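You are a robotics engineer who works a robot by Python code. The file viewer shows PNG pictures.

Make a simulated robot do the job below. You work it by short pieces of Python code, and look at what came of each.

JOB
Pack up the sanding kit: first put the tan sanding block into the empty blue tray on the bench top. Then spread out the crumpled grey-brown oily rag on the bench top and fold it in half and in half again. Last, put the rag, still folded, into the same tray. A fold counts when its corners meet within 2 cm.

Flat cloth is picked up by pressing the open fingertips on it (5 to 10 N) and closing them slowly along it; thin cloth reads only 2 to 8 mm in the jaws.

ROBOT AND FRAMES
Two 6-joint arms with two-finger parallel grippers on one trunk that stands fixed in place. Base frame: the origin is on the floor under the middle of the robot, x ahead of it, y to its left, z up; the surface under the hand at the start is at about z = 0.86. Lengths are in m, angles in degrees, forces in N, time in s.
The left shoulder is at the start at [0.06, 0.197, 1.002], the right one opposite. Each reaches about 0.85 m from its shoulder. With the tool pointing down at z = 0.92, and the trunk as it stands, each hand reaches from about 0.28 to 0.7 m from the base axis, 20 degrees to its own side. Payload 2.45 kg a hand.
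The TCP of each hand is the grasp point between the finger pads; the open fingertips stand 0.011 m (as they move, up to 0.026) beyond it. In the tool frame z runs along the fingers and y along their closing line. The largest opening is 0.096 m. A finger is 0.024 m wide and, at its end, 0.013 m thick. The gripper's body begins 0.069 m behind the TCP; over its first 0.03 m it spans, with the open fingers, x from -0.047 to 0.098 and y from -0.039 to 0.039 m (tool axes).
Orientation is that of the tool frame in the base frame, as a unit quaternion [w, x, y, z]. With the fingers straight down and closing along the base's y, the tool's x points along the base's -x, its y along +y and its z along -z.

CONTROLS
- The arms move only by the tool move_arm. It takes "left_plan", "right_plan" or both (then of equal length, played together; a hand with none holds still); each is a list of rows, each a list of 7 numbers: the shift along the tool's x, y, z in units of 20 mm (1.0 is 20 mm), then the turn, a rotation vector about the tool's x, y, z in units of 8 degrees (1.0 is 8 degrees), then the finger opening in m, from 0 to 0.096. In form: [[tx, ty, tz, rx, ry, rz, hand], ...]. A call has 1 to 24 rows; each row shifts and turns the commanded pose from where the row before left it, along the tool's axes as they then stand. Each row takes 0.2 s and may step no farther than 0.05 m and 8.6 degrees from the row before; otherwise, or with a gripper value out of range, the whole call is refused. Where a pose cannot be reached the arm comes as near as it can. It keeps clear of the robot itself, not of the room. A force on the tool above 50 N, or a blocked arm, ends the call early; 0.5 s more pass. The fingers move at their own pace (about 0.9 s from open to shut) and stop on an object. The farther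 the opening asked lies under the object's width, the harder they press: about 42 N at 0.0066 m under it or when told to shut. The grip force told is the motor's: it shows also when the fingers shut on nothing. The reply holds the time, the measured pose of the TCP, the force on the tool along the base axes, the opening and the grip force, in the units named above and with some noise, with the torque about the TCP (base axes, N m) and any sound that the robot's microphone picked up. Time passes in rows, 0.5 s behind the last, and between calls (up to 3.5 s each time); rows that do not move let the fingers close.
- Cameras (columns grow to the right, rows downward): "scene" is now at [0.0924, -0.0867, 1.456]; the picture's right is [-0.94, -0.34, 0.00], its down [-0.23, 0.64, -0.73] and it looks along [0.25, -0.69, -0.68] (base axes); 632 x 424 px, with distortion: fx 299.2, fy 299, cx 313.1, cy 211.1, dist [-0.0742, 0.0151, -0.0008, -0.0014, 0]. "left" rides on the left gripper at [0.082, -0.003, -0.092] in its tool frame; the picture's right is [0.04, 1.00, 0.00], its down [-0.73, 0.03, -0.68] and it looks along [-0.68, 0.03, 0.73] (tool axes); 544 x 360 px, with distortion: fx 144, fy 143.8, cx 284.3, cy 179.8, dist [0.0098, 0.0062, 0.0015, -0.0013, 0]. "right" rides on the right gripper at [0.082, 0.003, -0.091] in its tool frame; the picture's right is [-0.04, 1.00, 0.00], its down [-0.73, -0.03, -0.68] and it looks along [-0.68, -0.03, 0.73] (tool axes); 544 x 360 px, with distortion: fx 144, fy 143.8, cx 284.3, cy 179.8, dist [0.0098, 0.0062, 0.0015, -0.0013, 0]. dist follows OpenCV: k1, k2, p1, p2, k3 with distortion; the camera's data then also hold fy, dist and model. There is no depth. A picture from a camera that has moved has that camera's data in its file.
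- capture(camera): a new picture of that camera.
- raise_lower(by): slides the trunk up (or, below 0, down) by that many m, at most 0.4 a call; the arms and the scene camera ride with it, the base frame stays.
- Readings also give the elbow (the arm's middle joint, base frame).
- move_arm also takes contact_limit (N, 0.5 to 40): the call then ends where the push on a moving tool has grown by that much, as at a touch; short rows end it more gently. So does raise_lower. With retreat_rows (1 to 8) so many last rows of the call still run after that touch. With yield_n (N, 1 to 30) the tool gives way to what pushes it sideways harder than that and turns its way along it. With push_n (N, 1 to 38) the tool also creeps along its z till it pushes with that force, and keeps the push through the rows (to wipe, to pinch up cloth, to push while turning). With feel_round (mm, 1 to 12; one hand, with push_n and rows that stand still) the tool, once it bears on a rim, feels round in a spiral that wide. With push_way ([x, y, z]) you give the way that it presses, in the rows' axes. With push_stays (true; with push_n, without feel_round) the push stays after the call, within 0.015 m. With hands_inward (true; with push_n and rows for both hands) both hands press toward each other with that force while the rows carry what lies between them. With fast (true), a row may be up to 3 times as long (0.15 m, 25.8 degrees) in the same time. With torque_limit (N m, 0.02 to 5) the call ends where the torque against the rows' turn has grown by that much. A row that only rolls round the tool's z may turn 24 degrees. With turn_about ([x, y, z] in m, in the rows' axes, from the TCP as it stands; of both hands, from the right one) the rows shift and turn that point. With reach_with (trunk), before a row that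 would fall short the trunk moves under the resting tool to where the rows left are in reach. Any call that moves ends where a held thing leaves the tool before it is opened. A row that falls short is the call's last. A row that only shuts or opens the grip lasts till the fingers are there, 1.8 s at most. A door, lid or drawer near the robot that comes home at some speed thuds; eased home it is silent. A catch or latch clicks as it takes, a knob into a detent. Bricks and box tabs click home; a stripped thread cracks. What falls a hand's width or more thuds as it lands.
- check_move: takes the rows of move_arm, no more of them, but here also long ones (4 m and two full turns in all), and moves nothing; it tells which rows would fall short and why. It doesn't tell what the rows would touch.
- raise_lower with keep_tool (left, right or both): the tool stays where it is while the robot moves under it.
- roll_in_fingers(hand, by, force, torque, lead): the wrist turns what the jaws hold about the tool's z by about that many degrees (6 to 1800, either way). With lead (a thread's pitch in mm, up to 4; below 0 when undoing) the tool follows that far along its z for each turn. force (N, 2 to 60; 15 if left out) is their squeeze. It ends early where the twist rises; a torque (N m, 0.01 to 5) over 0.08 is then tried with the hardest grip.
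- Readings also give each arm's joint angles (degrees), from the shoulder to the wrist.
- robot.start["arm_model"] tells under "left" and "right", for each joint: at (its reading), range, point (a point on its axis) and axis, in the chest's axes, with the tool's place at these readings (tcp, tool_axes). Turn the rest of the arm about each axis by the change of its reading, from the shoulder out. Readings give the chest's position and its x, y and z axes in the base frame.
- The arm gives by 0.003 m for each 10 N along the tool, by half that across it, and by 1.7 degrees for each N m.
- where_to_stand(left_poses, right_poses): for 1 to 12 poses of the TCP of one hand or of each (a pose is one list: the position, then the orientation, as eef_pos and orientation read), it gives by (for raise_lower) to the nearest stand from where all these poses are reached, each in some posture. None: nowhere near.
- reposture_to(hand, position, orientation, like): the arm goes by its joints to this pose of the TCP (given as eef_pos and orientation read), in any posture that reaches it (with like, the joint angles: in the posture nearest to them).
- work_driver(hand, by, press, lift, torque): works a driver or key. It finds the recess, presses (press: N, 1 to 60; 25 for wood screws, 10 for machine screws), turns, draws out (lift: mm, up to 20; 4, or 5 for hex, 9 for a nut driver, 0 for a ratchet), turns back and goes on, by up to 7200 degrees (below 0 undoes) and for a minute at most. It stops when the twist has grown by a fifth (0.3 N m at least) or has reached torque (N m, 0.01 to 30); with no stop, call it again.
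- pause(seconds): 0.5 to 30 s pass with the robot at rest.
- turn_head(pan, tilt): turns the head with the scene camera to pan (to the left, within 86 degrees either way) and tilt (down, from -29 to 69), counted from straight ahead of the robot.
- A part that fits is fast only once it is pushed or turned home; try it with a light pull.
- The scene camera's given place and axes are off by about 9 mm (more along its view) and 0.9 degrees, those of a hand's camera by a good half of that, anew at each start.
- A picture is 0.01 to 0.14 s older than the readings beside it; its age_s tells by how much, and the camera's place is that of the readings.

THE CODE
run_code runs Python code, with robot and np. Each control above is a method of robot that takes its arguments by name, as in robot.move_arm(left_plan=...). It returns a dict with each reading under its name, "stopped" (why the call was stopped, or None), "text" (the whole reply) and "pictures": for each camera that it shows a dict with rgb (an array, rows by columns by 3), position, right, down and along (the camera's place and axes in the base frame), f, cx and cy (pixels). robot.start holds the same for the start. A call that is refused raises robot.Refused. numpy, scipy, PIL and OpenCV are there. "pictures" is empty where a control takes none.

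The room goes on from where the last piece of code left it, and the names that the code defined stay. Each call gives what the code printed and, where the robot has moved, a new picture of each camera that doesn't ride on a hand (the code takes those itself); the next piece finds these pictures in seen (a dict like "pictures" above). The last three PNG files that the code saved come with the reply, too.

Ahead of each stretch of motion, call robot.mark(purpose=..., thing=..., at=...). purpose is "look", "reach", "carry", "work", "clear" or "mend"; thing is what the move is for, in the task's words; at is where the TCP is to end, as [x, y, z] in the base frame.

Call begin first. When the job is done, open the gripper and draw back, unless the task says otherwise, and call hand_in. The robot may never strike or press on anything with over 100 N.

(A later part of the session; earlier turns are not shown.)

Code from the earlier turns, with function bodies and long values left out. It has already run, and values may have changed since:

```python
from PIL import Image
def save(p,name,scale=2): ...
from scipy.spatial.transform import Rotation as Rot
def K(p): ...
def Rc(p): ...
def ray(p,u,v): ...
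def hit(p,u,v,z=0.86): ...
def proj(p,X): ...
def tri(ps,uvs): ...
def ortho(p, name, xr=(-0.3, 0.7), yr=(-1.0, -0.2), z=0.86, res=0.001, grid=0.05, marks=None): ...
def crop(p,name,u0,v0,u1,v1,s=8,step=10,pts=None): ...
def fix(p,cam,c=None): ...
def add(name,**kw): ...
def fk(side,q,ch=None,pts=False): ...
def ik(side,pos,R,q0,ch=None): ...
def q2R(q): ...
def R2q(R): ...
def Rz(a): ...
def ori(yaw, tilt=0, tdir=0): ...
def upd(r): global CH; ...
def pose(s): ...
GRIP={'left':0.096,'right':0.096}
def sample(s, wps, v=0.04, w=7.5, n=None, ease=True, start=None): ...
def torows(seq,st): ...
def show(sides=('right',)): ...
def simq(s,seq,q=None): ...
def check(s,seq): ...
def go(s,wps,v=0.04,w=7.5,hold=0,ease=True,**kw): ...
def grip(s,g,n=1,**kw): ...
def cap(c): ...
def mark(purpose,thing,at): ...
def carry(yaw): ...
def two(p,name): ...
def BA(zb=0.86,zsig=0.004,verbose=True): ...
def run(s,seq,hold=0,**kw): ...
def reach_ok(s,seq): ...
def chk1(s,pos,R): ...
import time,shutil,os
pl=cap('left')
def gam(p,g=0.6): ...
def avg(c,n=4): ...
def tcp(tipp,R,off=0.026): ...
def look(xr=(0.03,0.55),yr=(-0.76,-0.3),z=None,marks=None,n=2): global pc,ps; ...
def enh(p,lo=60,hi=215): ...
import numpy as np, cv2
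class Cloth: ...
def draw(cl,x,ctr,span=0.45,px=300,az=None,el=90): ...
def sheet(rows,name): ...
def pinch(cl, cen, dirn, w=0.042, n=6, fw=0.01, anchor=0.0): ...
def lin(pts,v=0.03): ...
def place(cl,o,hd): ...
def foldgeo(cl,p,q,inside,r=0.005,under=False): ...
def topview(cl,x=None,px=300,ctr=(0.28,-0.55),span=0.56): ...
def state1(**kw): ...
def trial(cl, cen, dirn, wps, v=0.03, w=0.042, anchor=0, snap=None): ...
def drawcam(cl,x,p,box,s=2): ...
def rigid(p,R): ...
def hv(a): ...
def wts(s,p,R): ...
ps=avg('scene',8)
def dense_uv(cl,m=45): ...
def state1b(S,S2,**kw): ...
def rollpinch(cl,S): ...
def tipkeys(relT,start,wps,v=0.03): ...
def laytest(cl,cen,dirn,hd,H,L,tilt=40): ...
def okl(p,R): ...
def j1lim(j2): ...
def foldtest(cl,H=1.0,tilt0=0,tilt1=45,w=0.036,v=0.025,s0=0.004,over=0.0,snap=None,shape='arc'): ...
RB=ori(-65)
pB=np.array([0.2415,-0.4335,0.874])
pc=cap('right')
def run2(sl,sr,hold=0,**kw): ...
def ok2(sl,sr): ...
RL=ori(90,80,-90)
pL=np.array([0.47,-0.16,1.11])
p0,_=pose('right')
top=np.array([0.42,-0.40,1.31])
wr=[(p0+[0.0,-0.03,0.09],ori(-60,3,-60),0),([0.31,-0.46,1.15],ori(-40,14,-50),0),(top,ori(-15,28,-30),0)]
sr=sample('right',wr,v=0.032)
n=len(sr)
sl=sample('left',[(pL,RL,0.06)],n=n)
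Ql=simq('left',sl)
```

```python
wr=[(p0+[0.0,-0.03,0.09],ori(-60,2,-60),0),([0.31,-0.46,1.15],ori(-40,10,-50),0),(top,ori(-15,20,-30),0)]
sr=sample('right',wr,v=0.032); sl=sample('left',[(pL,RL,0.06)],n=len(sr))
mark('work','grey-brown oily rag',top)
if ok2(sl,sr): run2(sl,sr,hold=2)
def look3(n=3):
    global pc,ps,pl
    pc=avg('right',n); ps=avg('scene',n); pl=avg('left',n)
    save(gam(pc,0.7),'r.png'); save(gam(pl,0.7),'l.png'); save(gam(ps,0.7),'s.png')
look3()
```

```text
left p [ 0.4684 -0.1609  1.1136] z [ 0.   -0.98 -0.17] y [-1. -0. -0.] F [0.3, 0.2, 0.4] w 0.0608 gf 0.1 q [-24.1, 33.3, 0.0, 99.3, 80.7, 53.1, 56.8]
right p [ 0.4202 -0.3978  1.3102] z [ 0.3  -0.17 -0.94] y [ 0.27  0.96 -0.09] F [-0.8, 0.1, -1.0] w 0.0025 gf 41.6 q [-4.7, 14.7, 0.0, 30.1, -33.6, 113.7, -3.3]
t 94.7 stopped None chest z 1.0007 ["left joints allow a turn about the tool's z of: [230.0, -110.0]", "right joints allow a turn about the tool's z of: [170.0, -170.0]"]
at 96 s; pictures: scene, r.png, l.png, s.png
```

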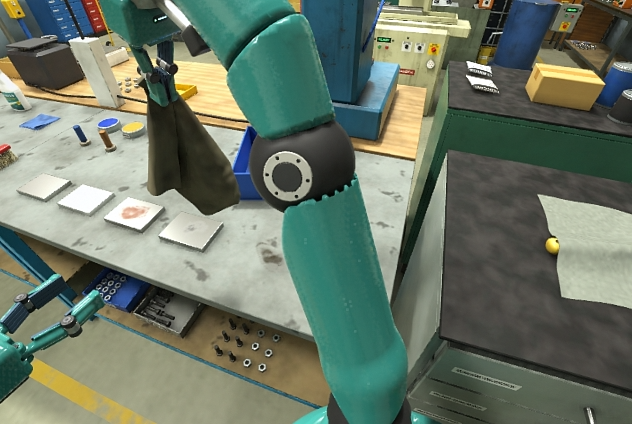

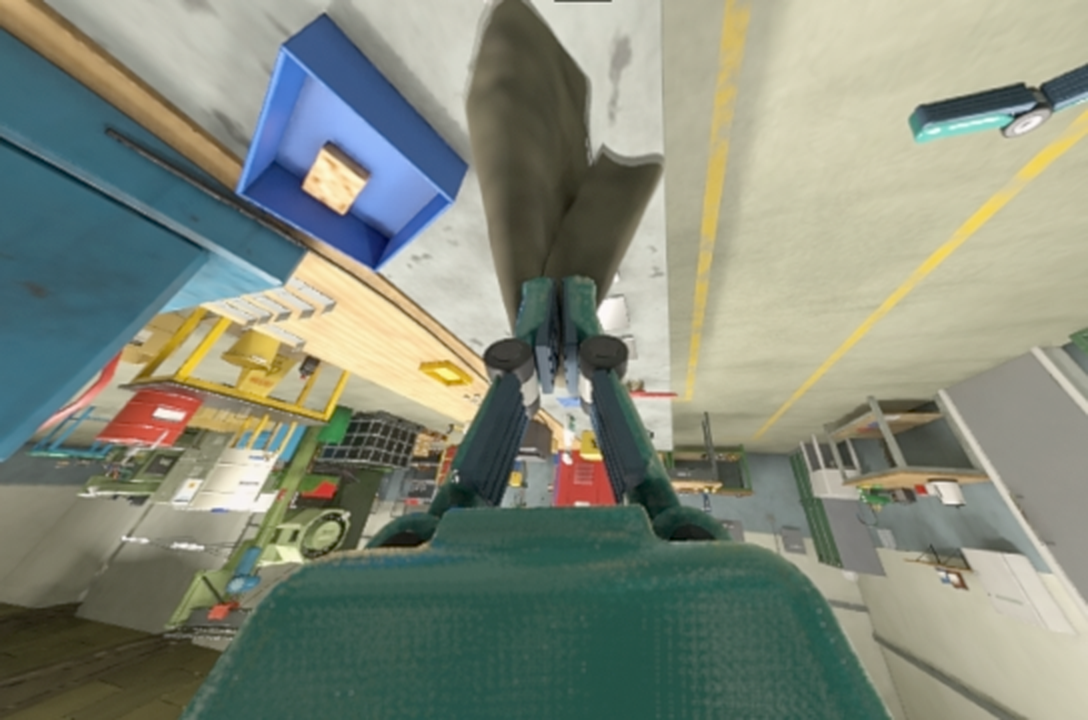

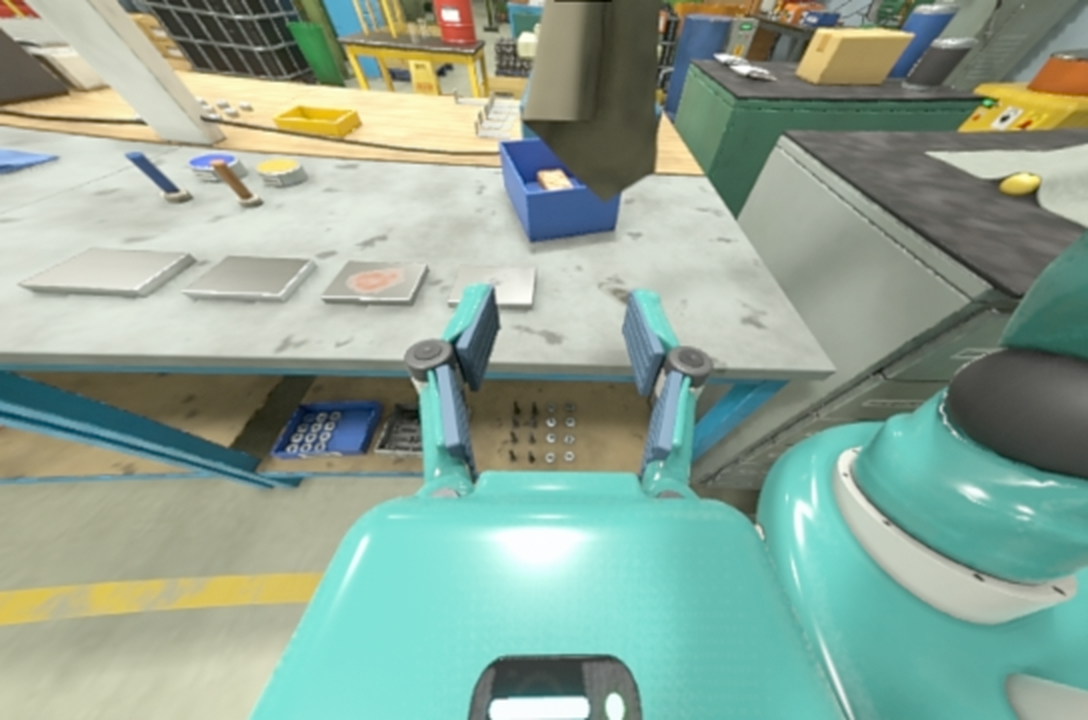

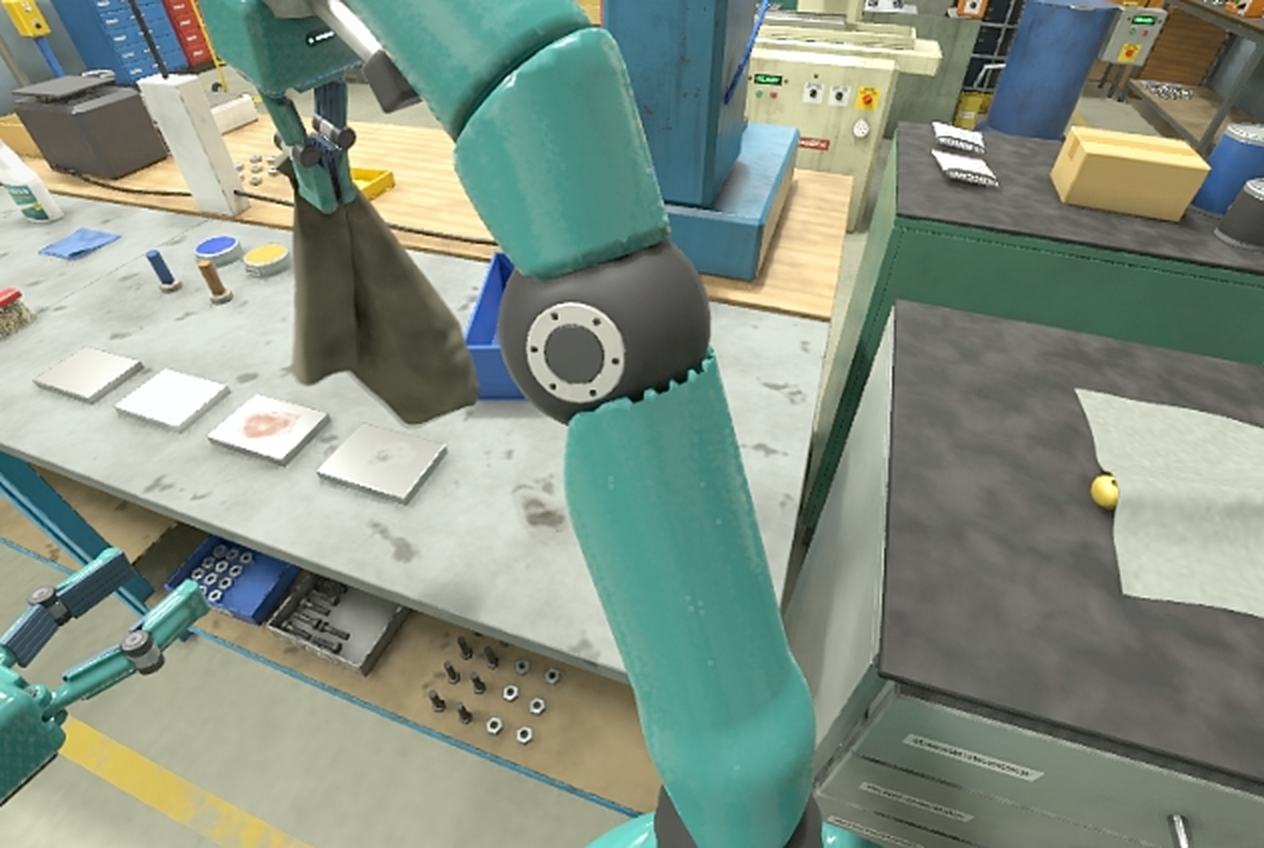

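```python
look3(6)
crop(gam(ps,0.5),'a.png',135,70,250,222,s=8); crop(gam(pc,0.5),'b.png',220,0,345,175,s=7); crop(gam(pl,0.5),'c.png',245,0,345,110,s=10)
```

```text
at 98 s; pictures: a.png, b.png, c.png
```

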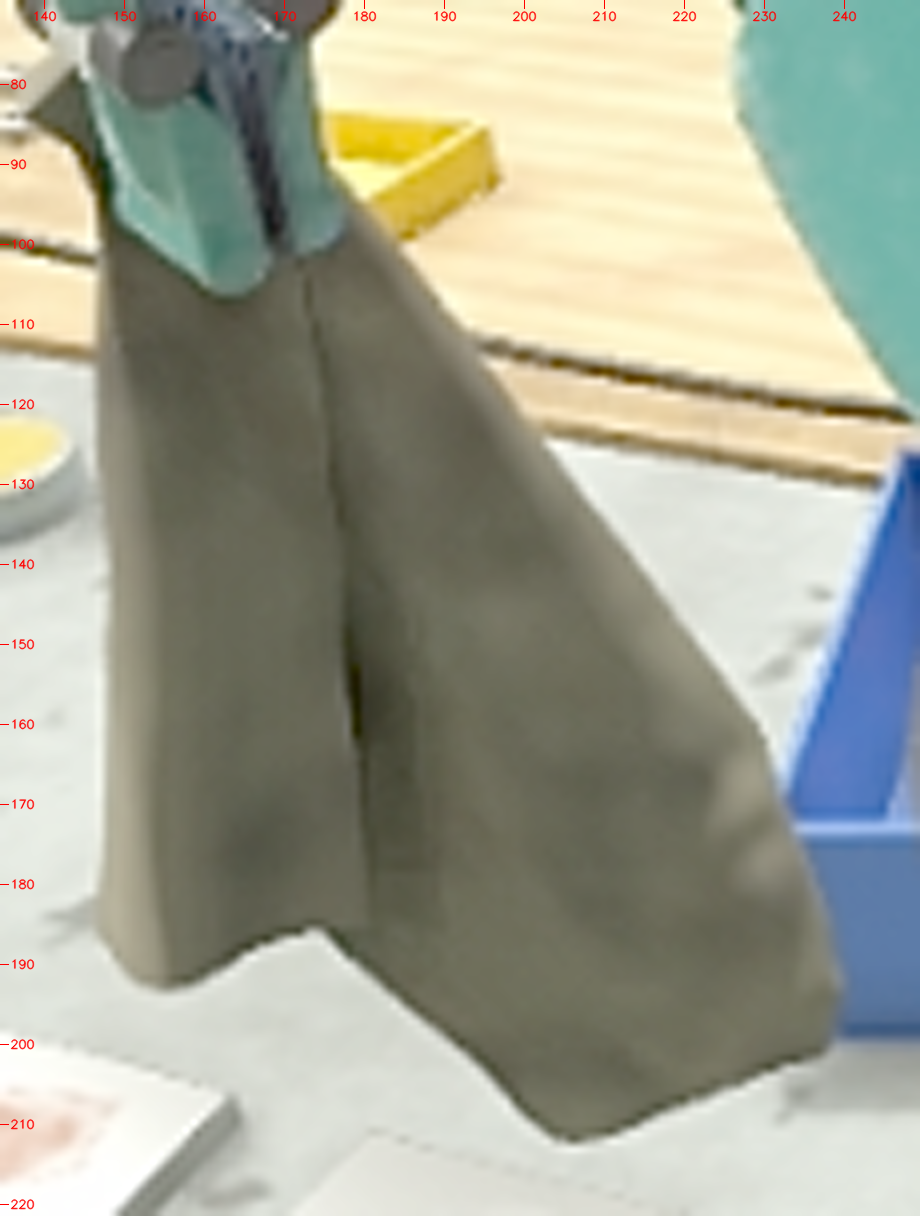

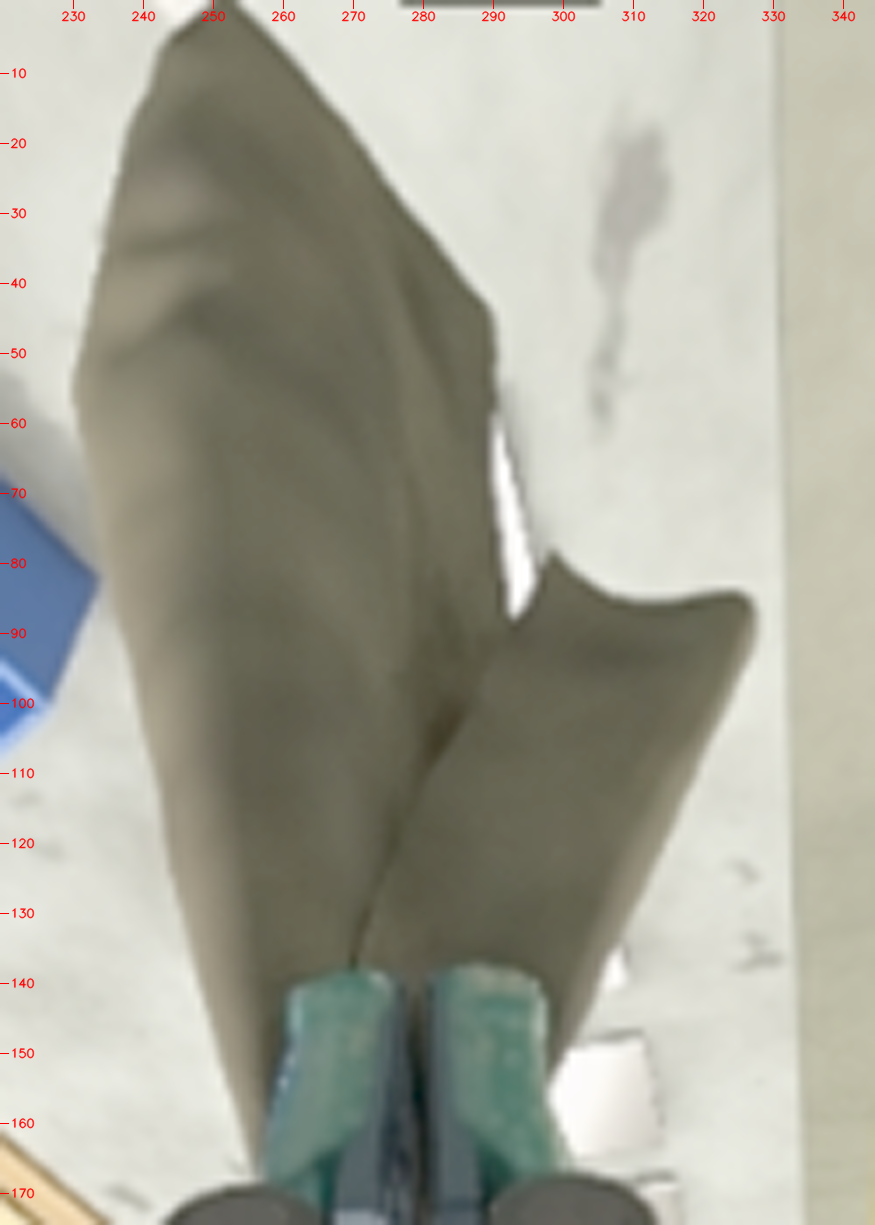

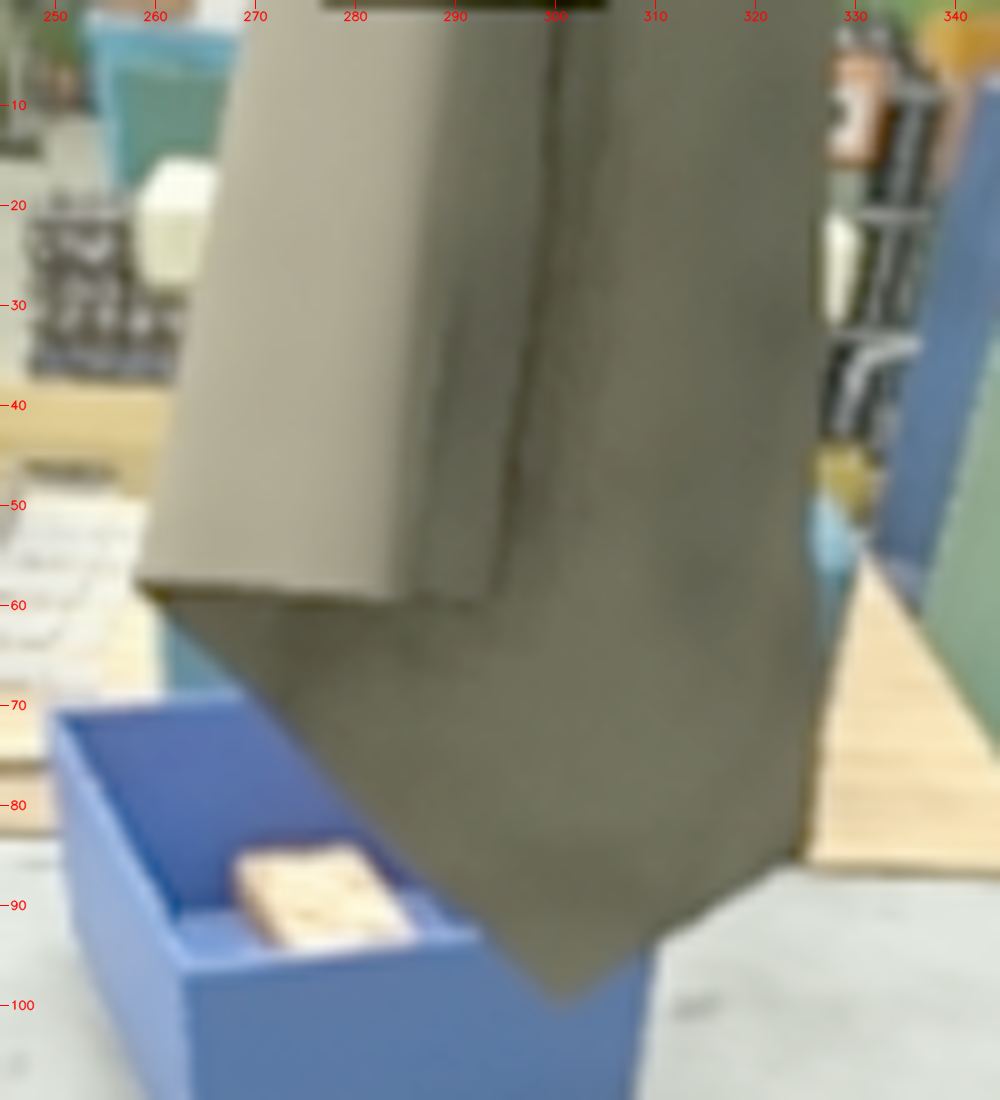

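```python
p_,R_=pose('right'); tip=p_+R_[:,2]*0.026; print('tip',tip)
for n,L in [('side',[(ps,(180.5,186)),(pc,(298.5,78.5)),(pl,(293,60))]),('side2',[(pc,(298.5,78.5)),(pl,(293,60))]),('bottom',[(ps,(206,212.5)),(pc,(253,-0.5)),(pl,(300.5,100))]),('bend1',[(ps,(155,193)),(pc,(326,84.5)),(pl,(284,59.5))]),('bend2',[(ps,(147,187)),(pl,(258,57.5))]),('r1',[(ps,(238.5,200)),(pc,(243,6)),(pl,(325,85))]),('r2',[(ps,(230,162)),(pc,(230,56))])]:
    X,e=tri([a for a,b in L],[b for a,b in L]); print(n,np.round(X,3),np.round(e,4),'dist',round(np.linalg.norm(X-tip),3))
# the cabinet beside the bench
pL0=pl; X,e=tri([ps,pl],[(448,150),(392.5,66)]); print('cab far',np.round(X,3),e); X,e=tri([ps,pl],[(552,246),(510,92)]); print('ball',np.round(X,3),e)
```

```text
tip [ 0.42788167 -0.40226959  1.28576612]
side [ 0.453 -0.395  1.127] [0.0028 0.0023 0.0014] dist 0.161
side2 [ 0.453 -0.396  1.129] [0.0012 0.0012] dist 0.159
bottom [ 0.412 -0.429  1.05 ] [0.0265 0.0375 0.0143] dist 0.238
bend1 [ 0.469 -0.356  1.137] [0.0017 0.0015 0.0011] dist 0.161
bend2 [ 0.506 -0.37   1.131] [0.0042 0.0042] dist 0.176
r1 [ 0.375 -0.451  1.072] [0.0054 0.005  0.0032] dist 0.225
r2 [ 0.402 -0.48   1.129] [0.0001 0.0001] dist 0.177
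cab far [-0.019 -0.876  1.008] [np.float64(0.0008928775633570062), np.float64(0.0008928775633568939)]
ball [-0.216 -0.568  1.022] [np.float64(0.0006055838452574874), np.float64(0.0006055838452570157)]
at 98 s; pictures: none, as the robot has not moved
```

```python
X,e=tri([ps,pl],[(206,212.5),(300.5,100)]); print('bottom',X,e,np.linalg.norm(X-tip))
Rp=ori(-150,18,-15); tp=np.array([0.445,-0.30,1.275])
sr=sample('right',[(tcp((tip+tp)/2,ori(-82,19,-22)),ori(-82,19,-22),0),(tcp(tp,Rp),Rp,0)],w=8)
print(len(sr)); print(np.round(simq('right',sr)[::4]))
RL=ori(80,100,-100); pL=np.array([0.485,-0.135,1.075])
sl=sample('left',[(pL,RL,0.04)],n=len(sr)); print(np.round(simq('left',sl)[-1]))
mark('work','grey-brown oily rag',sr[-1][0])
if ok2(sl,sr): run2(sl,sr,hold=2)
look3(4)
```

```text
bottom [ 0.42858967 -0.40777268  1.05667945] [np.float64(0.0014036491787743658), np.float64(0.0014036491787744192)] 0.22915384917922704
19
[[ -5.  14.   0.  32. -33. 113.   2.   0.]
 [ -8.  13.   0.  36. -33. 113.  37.   0.]
 [-11.  12.   0.  40. -32. 111.  73.   0.]
 [-14.  12.   0.  41. -31. 111. 107.   0.]
 [-17.  12.   0.  44. -30. 110. 142.   0.]]
[-15.  49.   0.  93.  88.  79.  42.   0.]
left p [ 0.4854 -0.1346  1.0745] z [-0.18 -0.97  0.18] y [-0.98  0.18  0.01] F [0.2, 0.5, -0.3] w 0.0404 gf 0.0 q [-14.7, 48.7, 0.0, 93.1, 87.5, 79.7, 42.6]
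right p [ 0.4364 -0.3007  1.3001] z [ 0.3  -0.08 -0.95] y [ 0.47 -0.85  0.22] F [-0.1, -0.6, 0.6] w 0.0025 gf 42.0 q [-16.9, 12.9, 0.0, 42.6, -30.1, 110.7, 149.3]
t 102.1 stopped None chest z 1.0007 ["left joints allow a turn about the tool's z of: [210.0, -130.0]", "right joints allow a turn about the tool's z of: [20.0, -320.0]"]
at 104 s; pictures: scene, r.png, l.png, s.png
```

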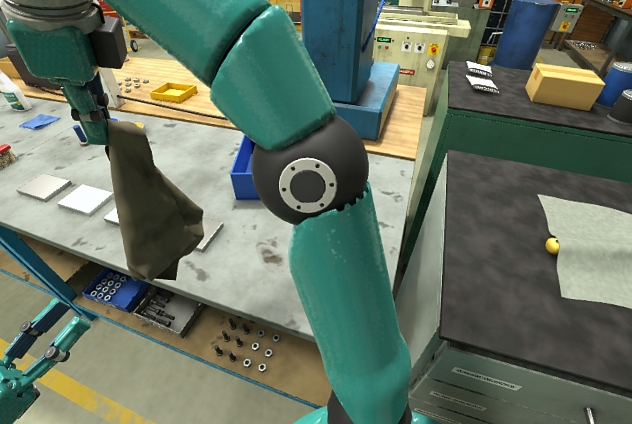

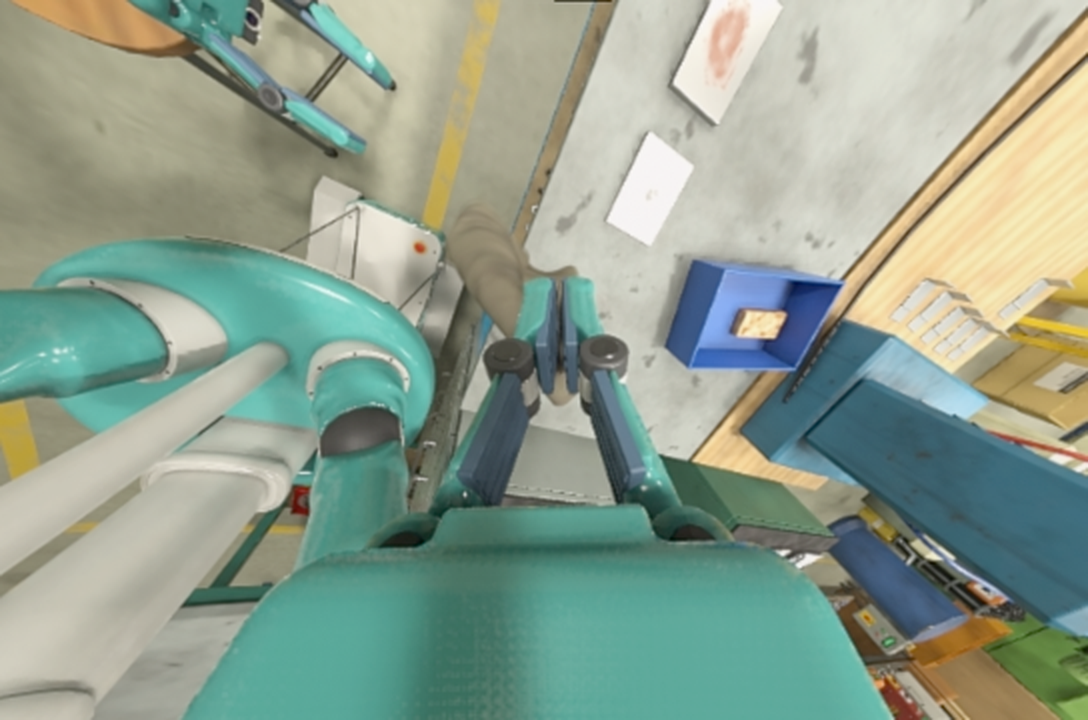

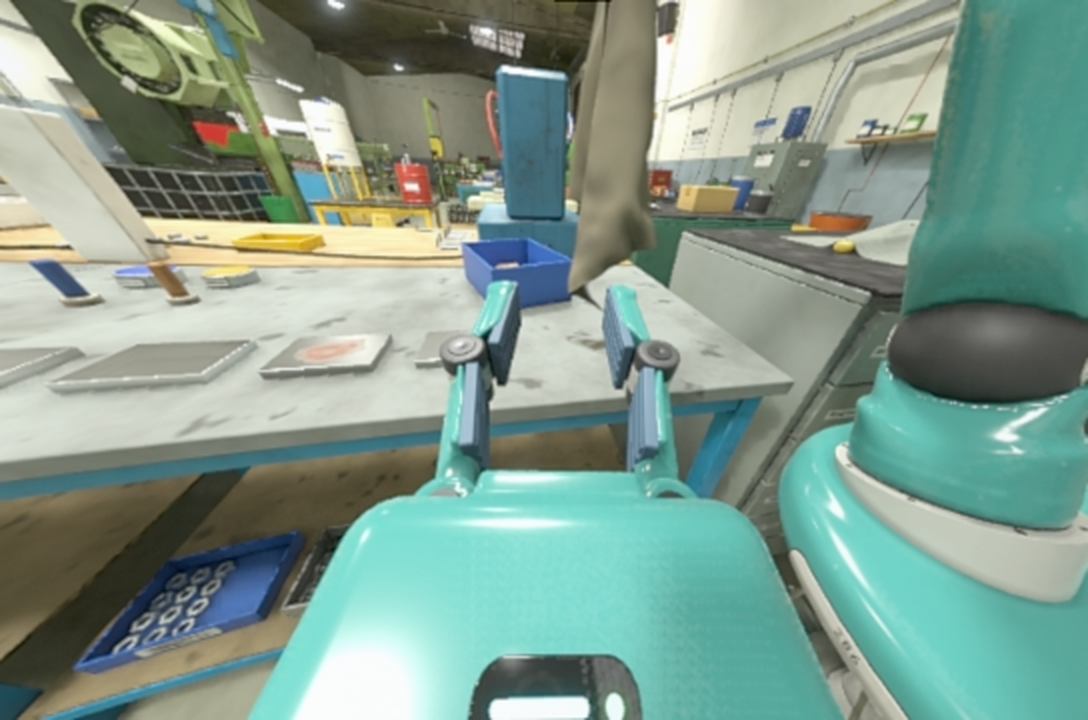

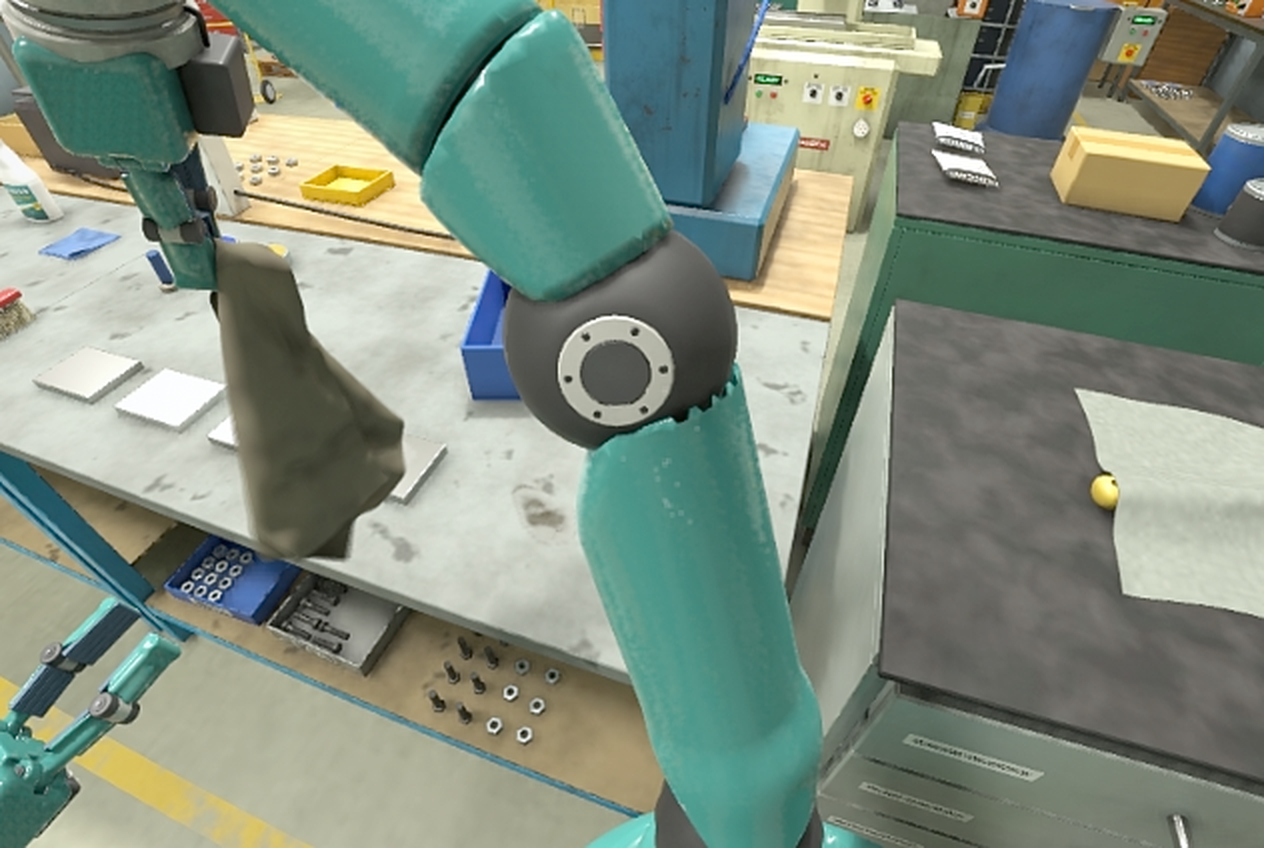

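```python
ims=[]
for i in range(5):
    q=cap('left'); crop(gam(q,0.55),'_t.png',270,0,345,165,s=3,step=20); ims.append(np.array(Image.open('_t.png')))
os.remove('_t.png'); sheet([ims],'d.png')
pl=cap('left'); ps=cap('scene'); pc=cap('right')
crop(gam(ps,0.5),'a.png',85,105,215,290,s=6); crop(gam(pl,0.5),'c.png',270,0,345,165,s=7)
os.rename('d.png','e.png'); Image.open('e.png').save('e.png')
```

```text
at 105 s; pictures: a.png, c.png, e.png
```

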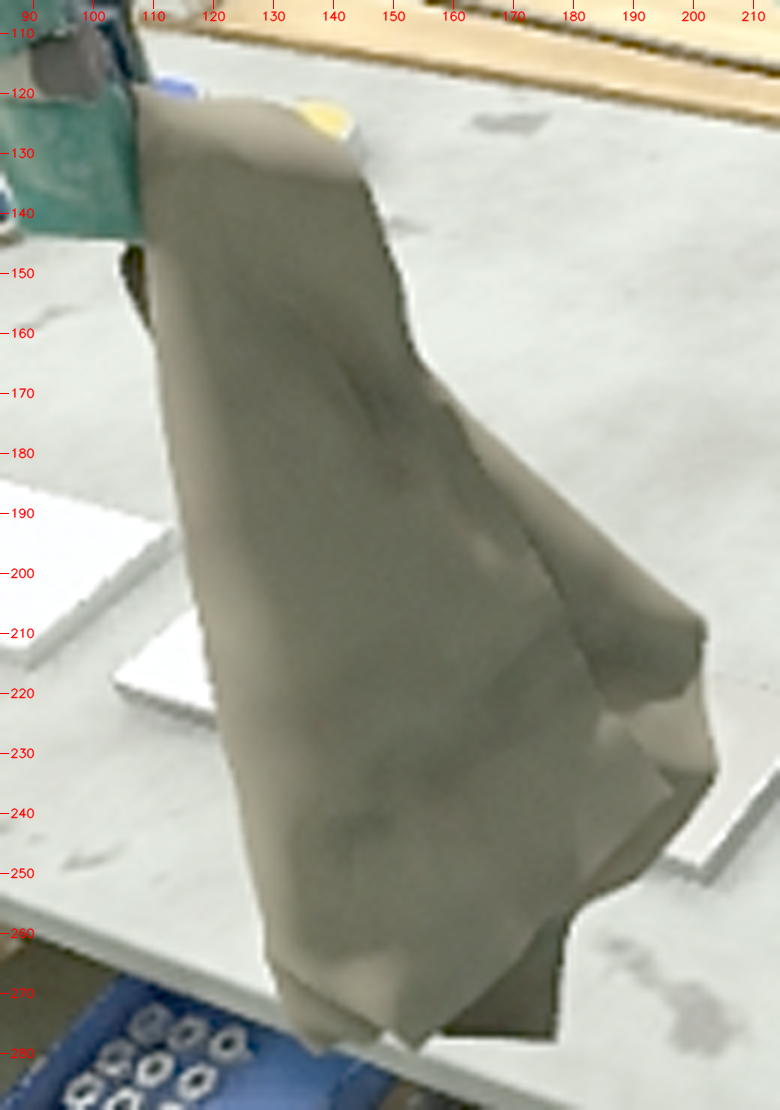

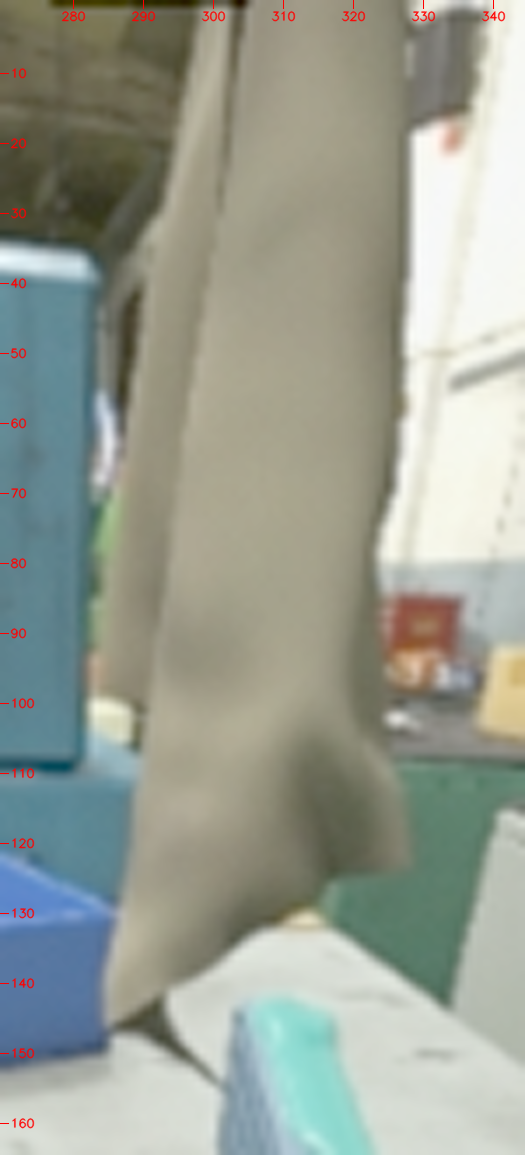

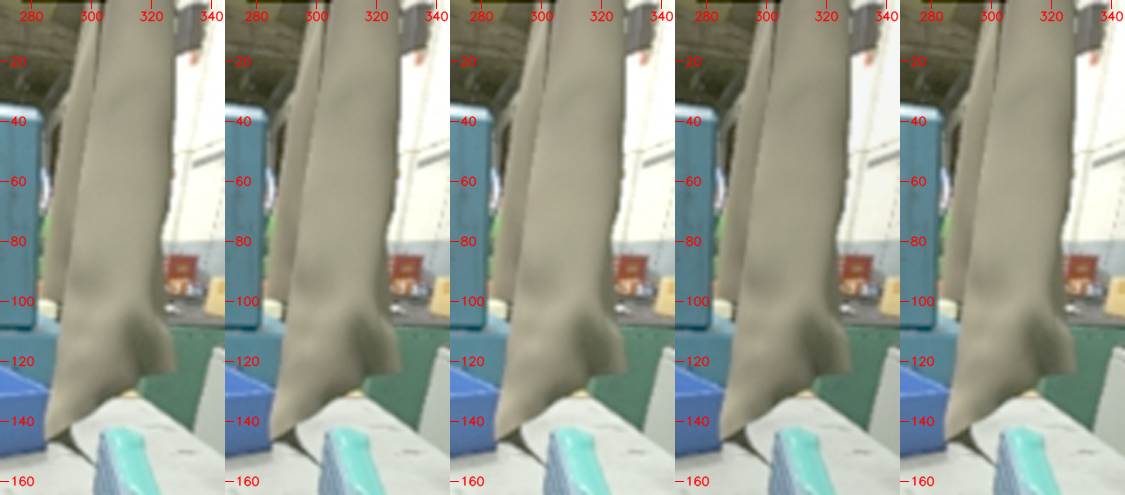

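```python
tip_old=tip.copy(); p_,R_=pose('right'); tip=p_+R_[:,2]*0.026
old={'X':[0.453,-0.396,1.128],'bend1':[0.469,-0.356,1.137],'bend2':[0.506,-0.37,1.131],'bottom':[0.4286,-0.408,1.057],'r1':[0.375,-0.451,1.072],'r2':[0.402,-0.48,1.129]}
for n,X in old.items():
    Y=tip+Rz(-135)@(np.array(X)-tip_old); print(n,np.round(Y,3),'L',np.round(proj(pl,Y)),'S',np.round(proj(ps,Y)),'R',np.round(proj(pc,Y)))
for n,L in [('C?',[(ps,(197,236)),(pl,(325,100))]),('v',[(ps,(154,280)),(pl,(328.5,123))]),('r1',[(ps,(137,280)),(pl,(284.5,146))]),('bot',[(ps,(177,278)),(pl,(303,160))])]:
    X,e=tri([a for a,b in L],[b for a,b in L]); print(n,np.round(X,3),np.round(e,4),'dist',round(np.linalg.norm(X-tip),3))
pc=avg('right',5); crop(gam(pc,0.6),'b.png',205,85,325,215,s=8)
```

```text
X [ 0.431 -0.325  1.118] L [[293.  95.]] S [[166. 218.]] R [[272. 136.]]
bend1 [ 0.448 -0.364  1.127] L [[281.  88.]] S [[171. 196.]] R [[295. 138.]]
bend2 [ 0.412 -0.381  1.121] L [[296.  93.]] S [[196. 197.]] R [[293. 156.]]
bottom [ 0.44  -0.299  1.047] L [[289. 138.]] S [[166. 256.]] R [[258. 121.]]
r1 [ 0.447 -0.231  1.062] L [[295. 142.]] S [[131. 282.]] R [[227. 102.]]
r2 [ 0.407 -0.229  1.119] L [[329.  99.]] S [[134. 268.]] R [[215. 126.]]
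C? [ 0.369 -0.317  1.11 ] [0.0029 0.0029] dist 0.182
v [ 0.395 -0.238  1.087] [0.0012 0.0012] dist 0.205
r1 [ 0.457 -0.245  1.048] [0.0039 0.0039] dist 0.235
bot [ 0.416 -0.281  1.011] [0.0039 0.0039] dist 0.266
at 105 s; pictures: b.png
```

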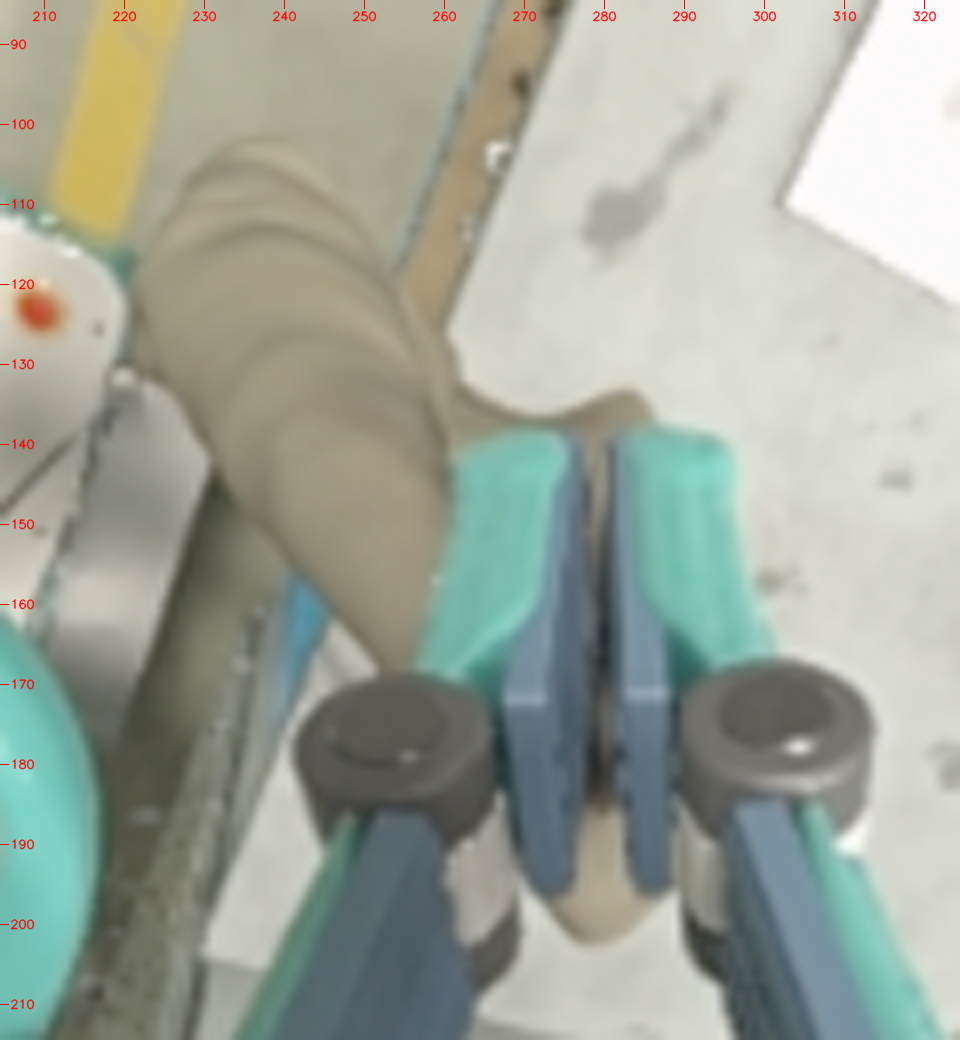

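```python
Rp=ori(55,3,-20); tp=np.array([0.41,-0.335,1.195])
wr=[]
for f in (0.25,0.5,0.75,1):
    Rr=ori(-150+205*f,18-15*f,-17); wr.append((tcp(tip+(tp-tip)*f,Rr),Rr,0))
sr=sample('right',wr,w=8.4)
print(len(sr)); print(np.round(simq('right',sr)[::4]))
RL=ori(88,108,-92); pL=np.array([0.478,-0.165,0.995])
sl=sample('left',[(pL,RL,0.04)],n=len(sr)); print(np.round(simq('left',sl)[-1]))
mark('work','grey-brown oily rag',sr[-1][0])
if ok2(sl,sr): run2(sl,sr)
```

```text
26
[[-16.  12.   0.  44. -30. 110. 145.   0.]
 [-15.  11.   0.  48. -28. 110. 111.   0.]
 [-13.  10.   0.  51. -27. 109.  78.   0.]
 [-11.  10.   0.  54. -26. 109.  44.   0.]
 [ -8.   9.   0.  56. -24. 108.  10.   0.]
 [ -6.   9.   0.  59. -23. 108. -24.   0.]
 [ -4.   8.   0.  61. -22. 108. -56.   0.]]
[-15.  61.   0.  99. 102.  84.  20.   0.]
left p [ 0.4795 -0.1654  0.9943] z [-0.02 -0.95  0.3 ] y [-1.    0.02 -0.01] F [0.0, 0.1, 0.3] w 0.0404 gf 0.1 q [-15.2, 60.5, 0.0, 99.3, 102.1, 83.2, 19.7]
right p [ 0.4097 -0.3344  1.2212] z [ 0.05 -0.02 -1.  ] y [-0.82  0.58 -0.05] F [-0.1, -0.5, -0.8] w 0.0025 gf 42.2 q [-4.5, 8.7, 0.0, 60.3, -22.2, 108.3, -58.4]
t 111.3 stopped None chest z 1.0007 ["left joints allow a turn about the tool's z of: [190.0, -150.0]", "right joints allow a turn about the tool's z of: [230.0, -110.0]"]
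at 111 s; pictures: scene
```

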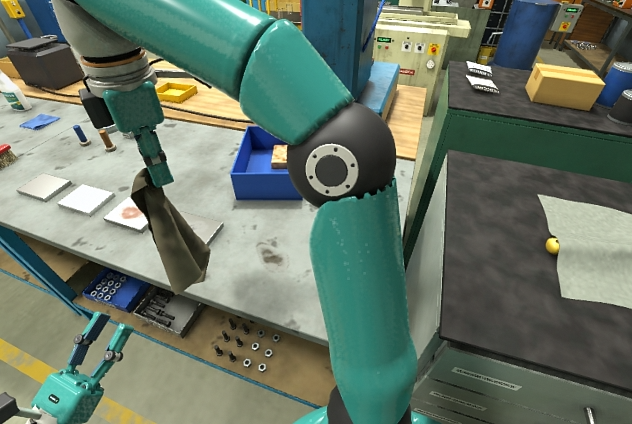

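```python
look3(3)
```

```text
at 113 s; pictures: r.png, l.png, s.png
```

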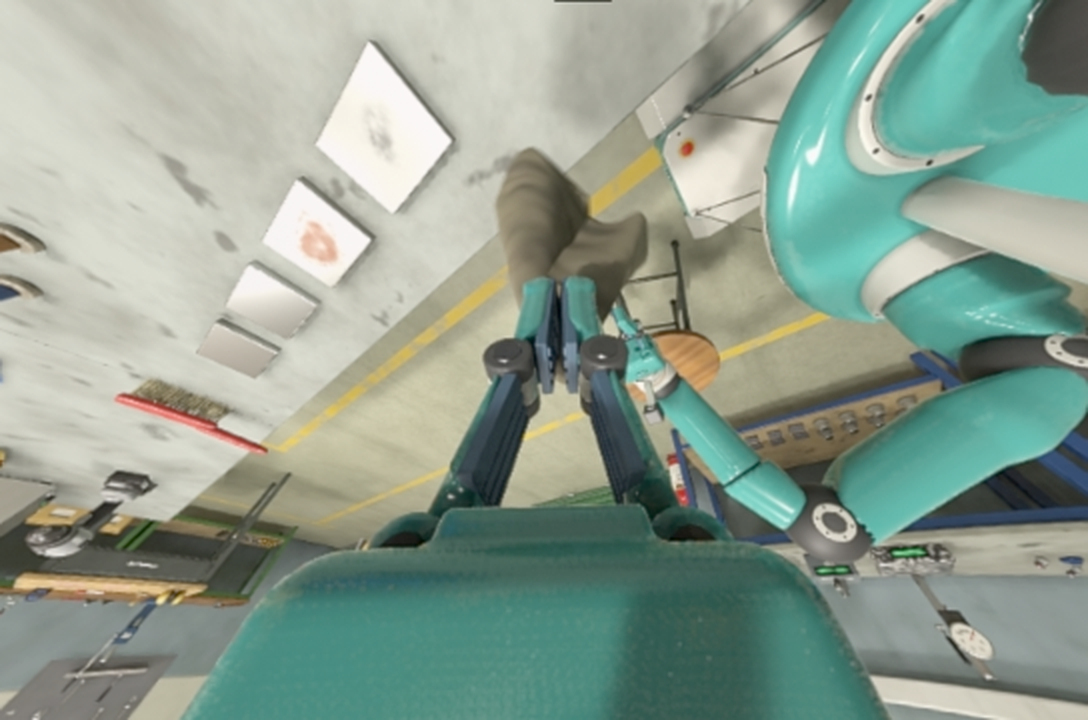

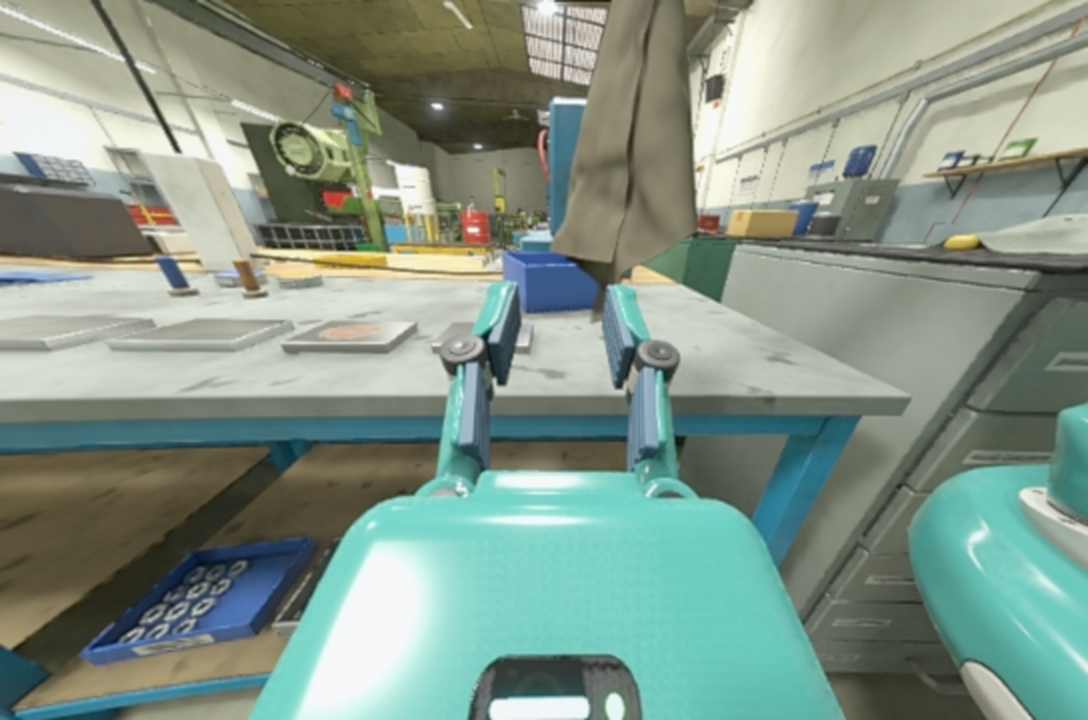

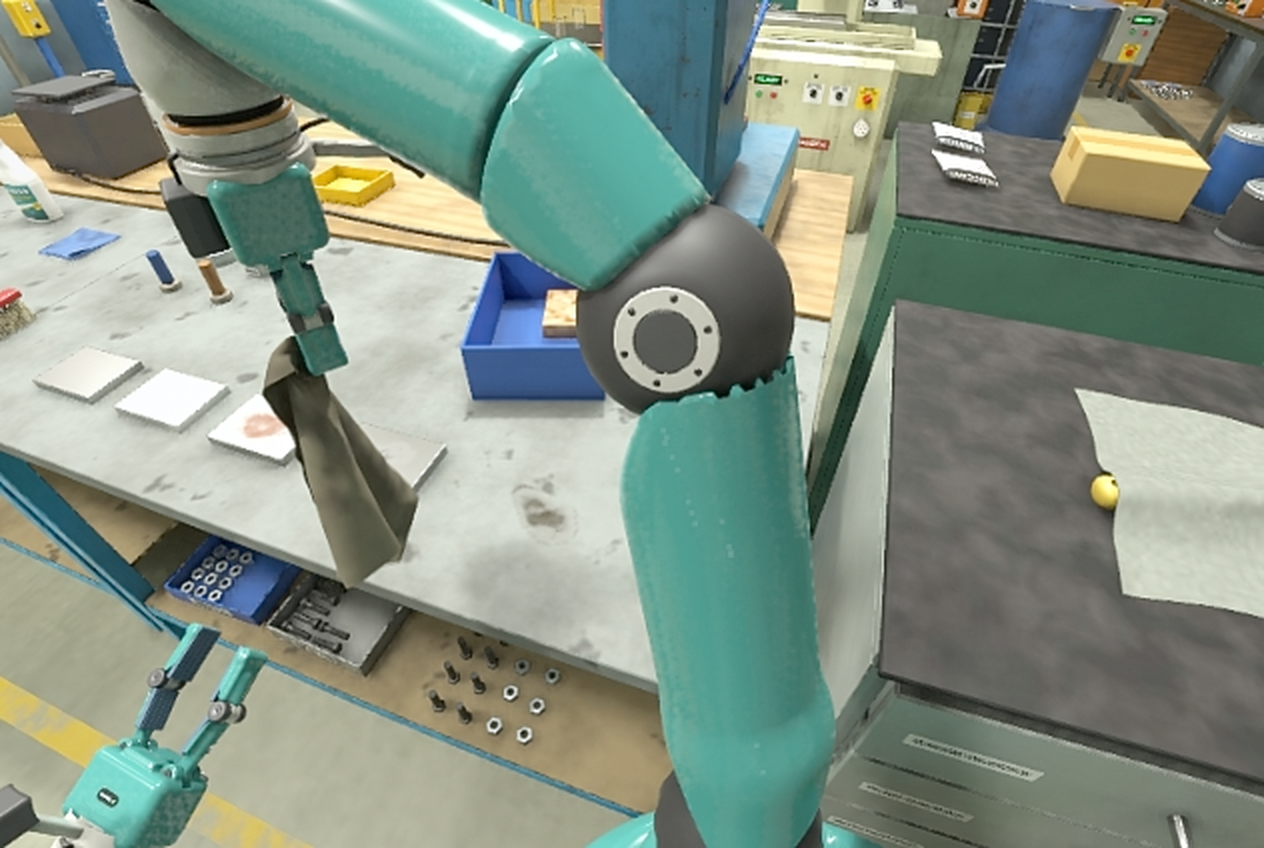

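```python
look3(6)
crop(gam(ps,0.5),'a.png',120,160,220,305,s=7); crop(gam(pc,0.6),'b.png',235,65,335,175,s=9); crop(gam(pl,0.55),'c.png',265,0,360,170,s=7)
```

```text
at 115 s; pictures: a.png, b.png, c.png
```

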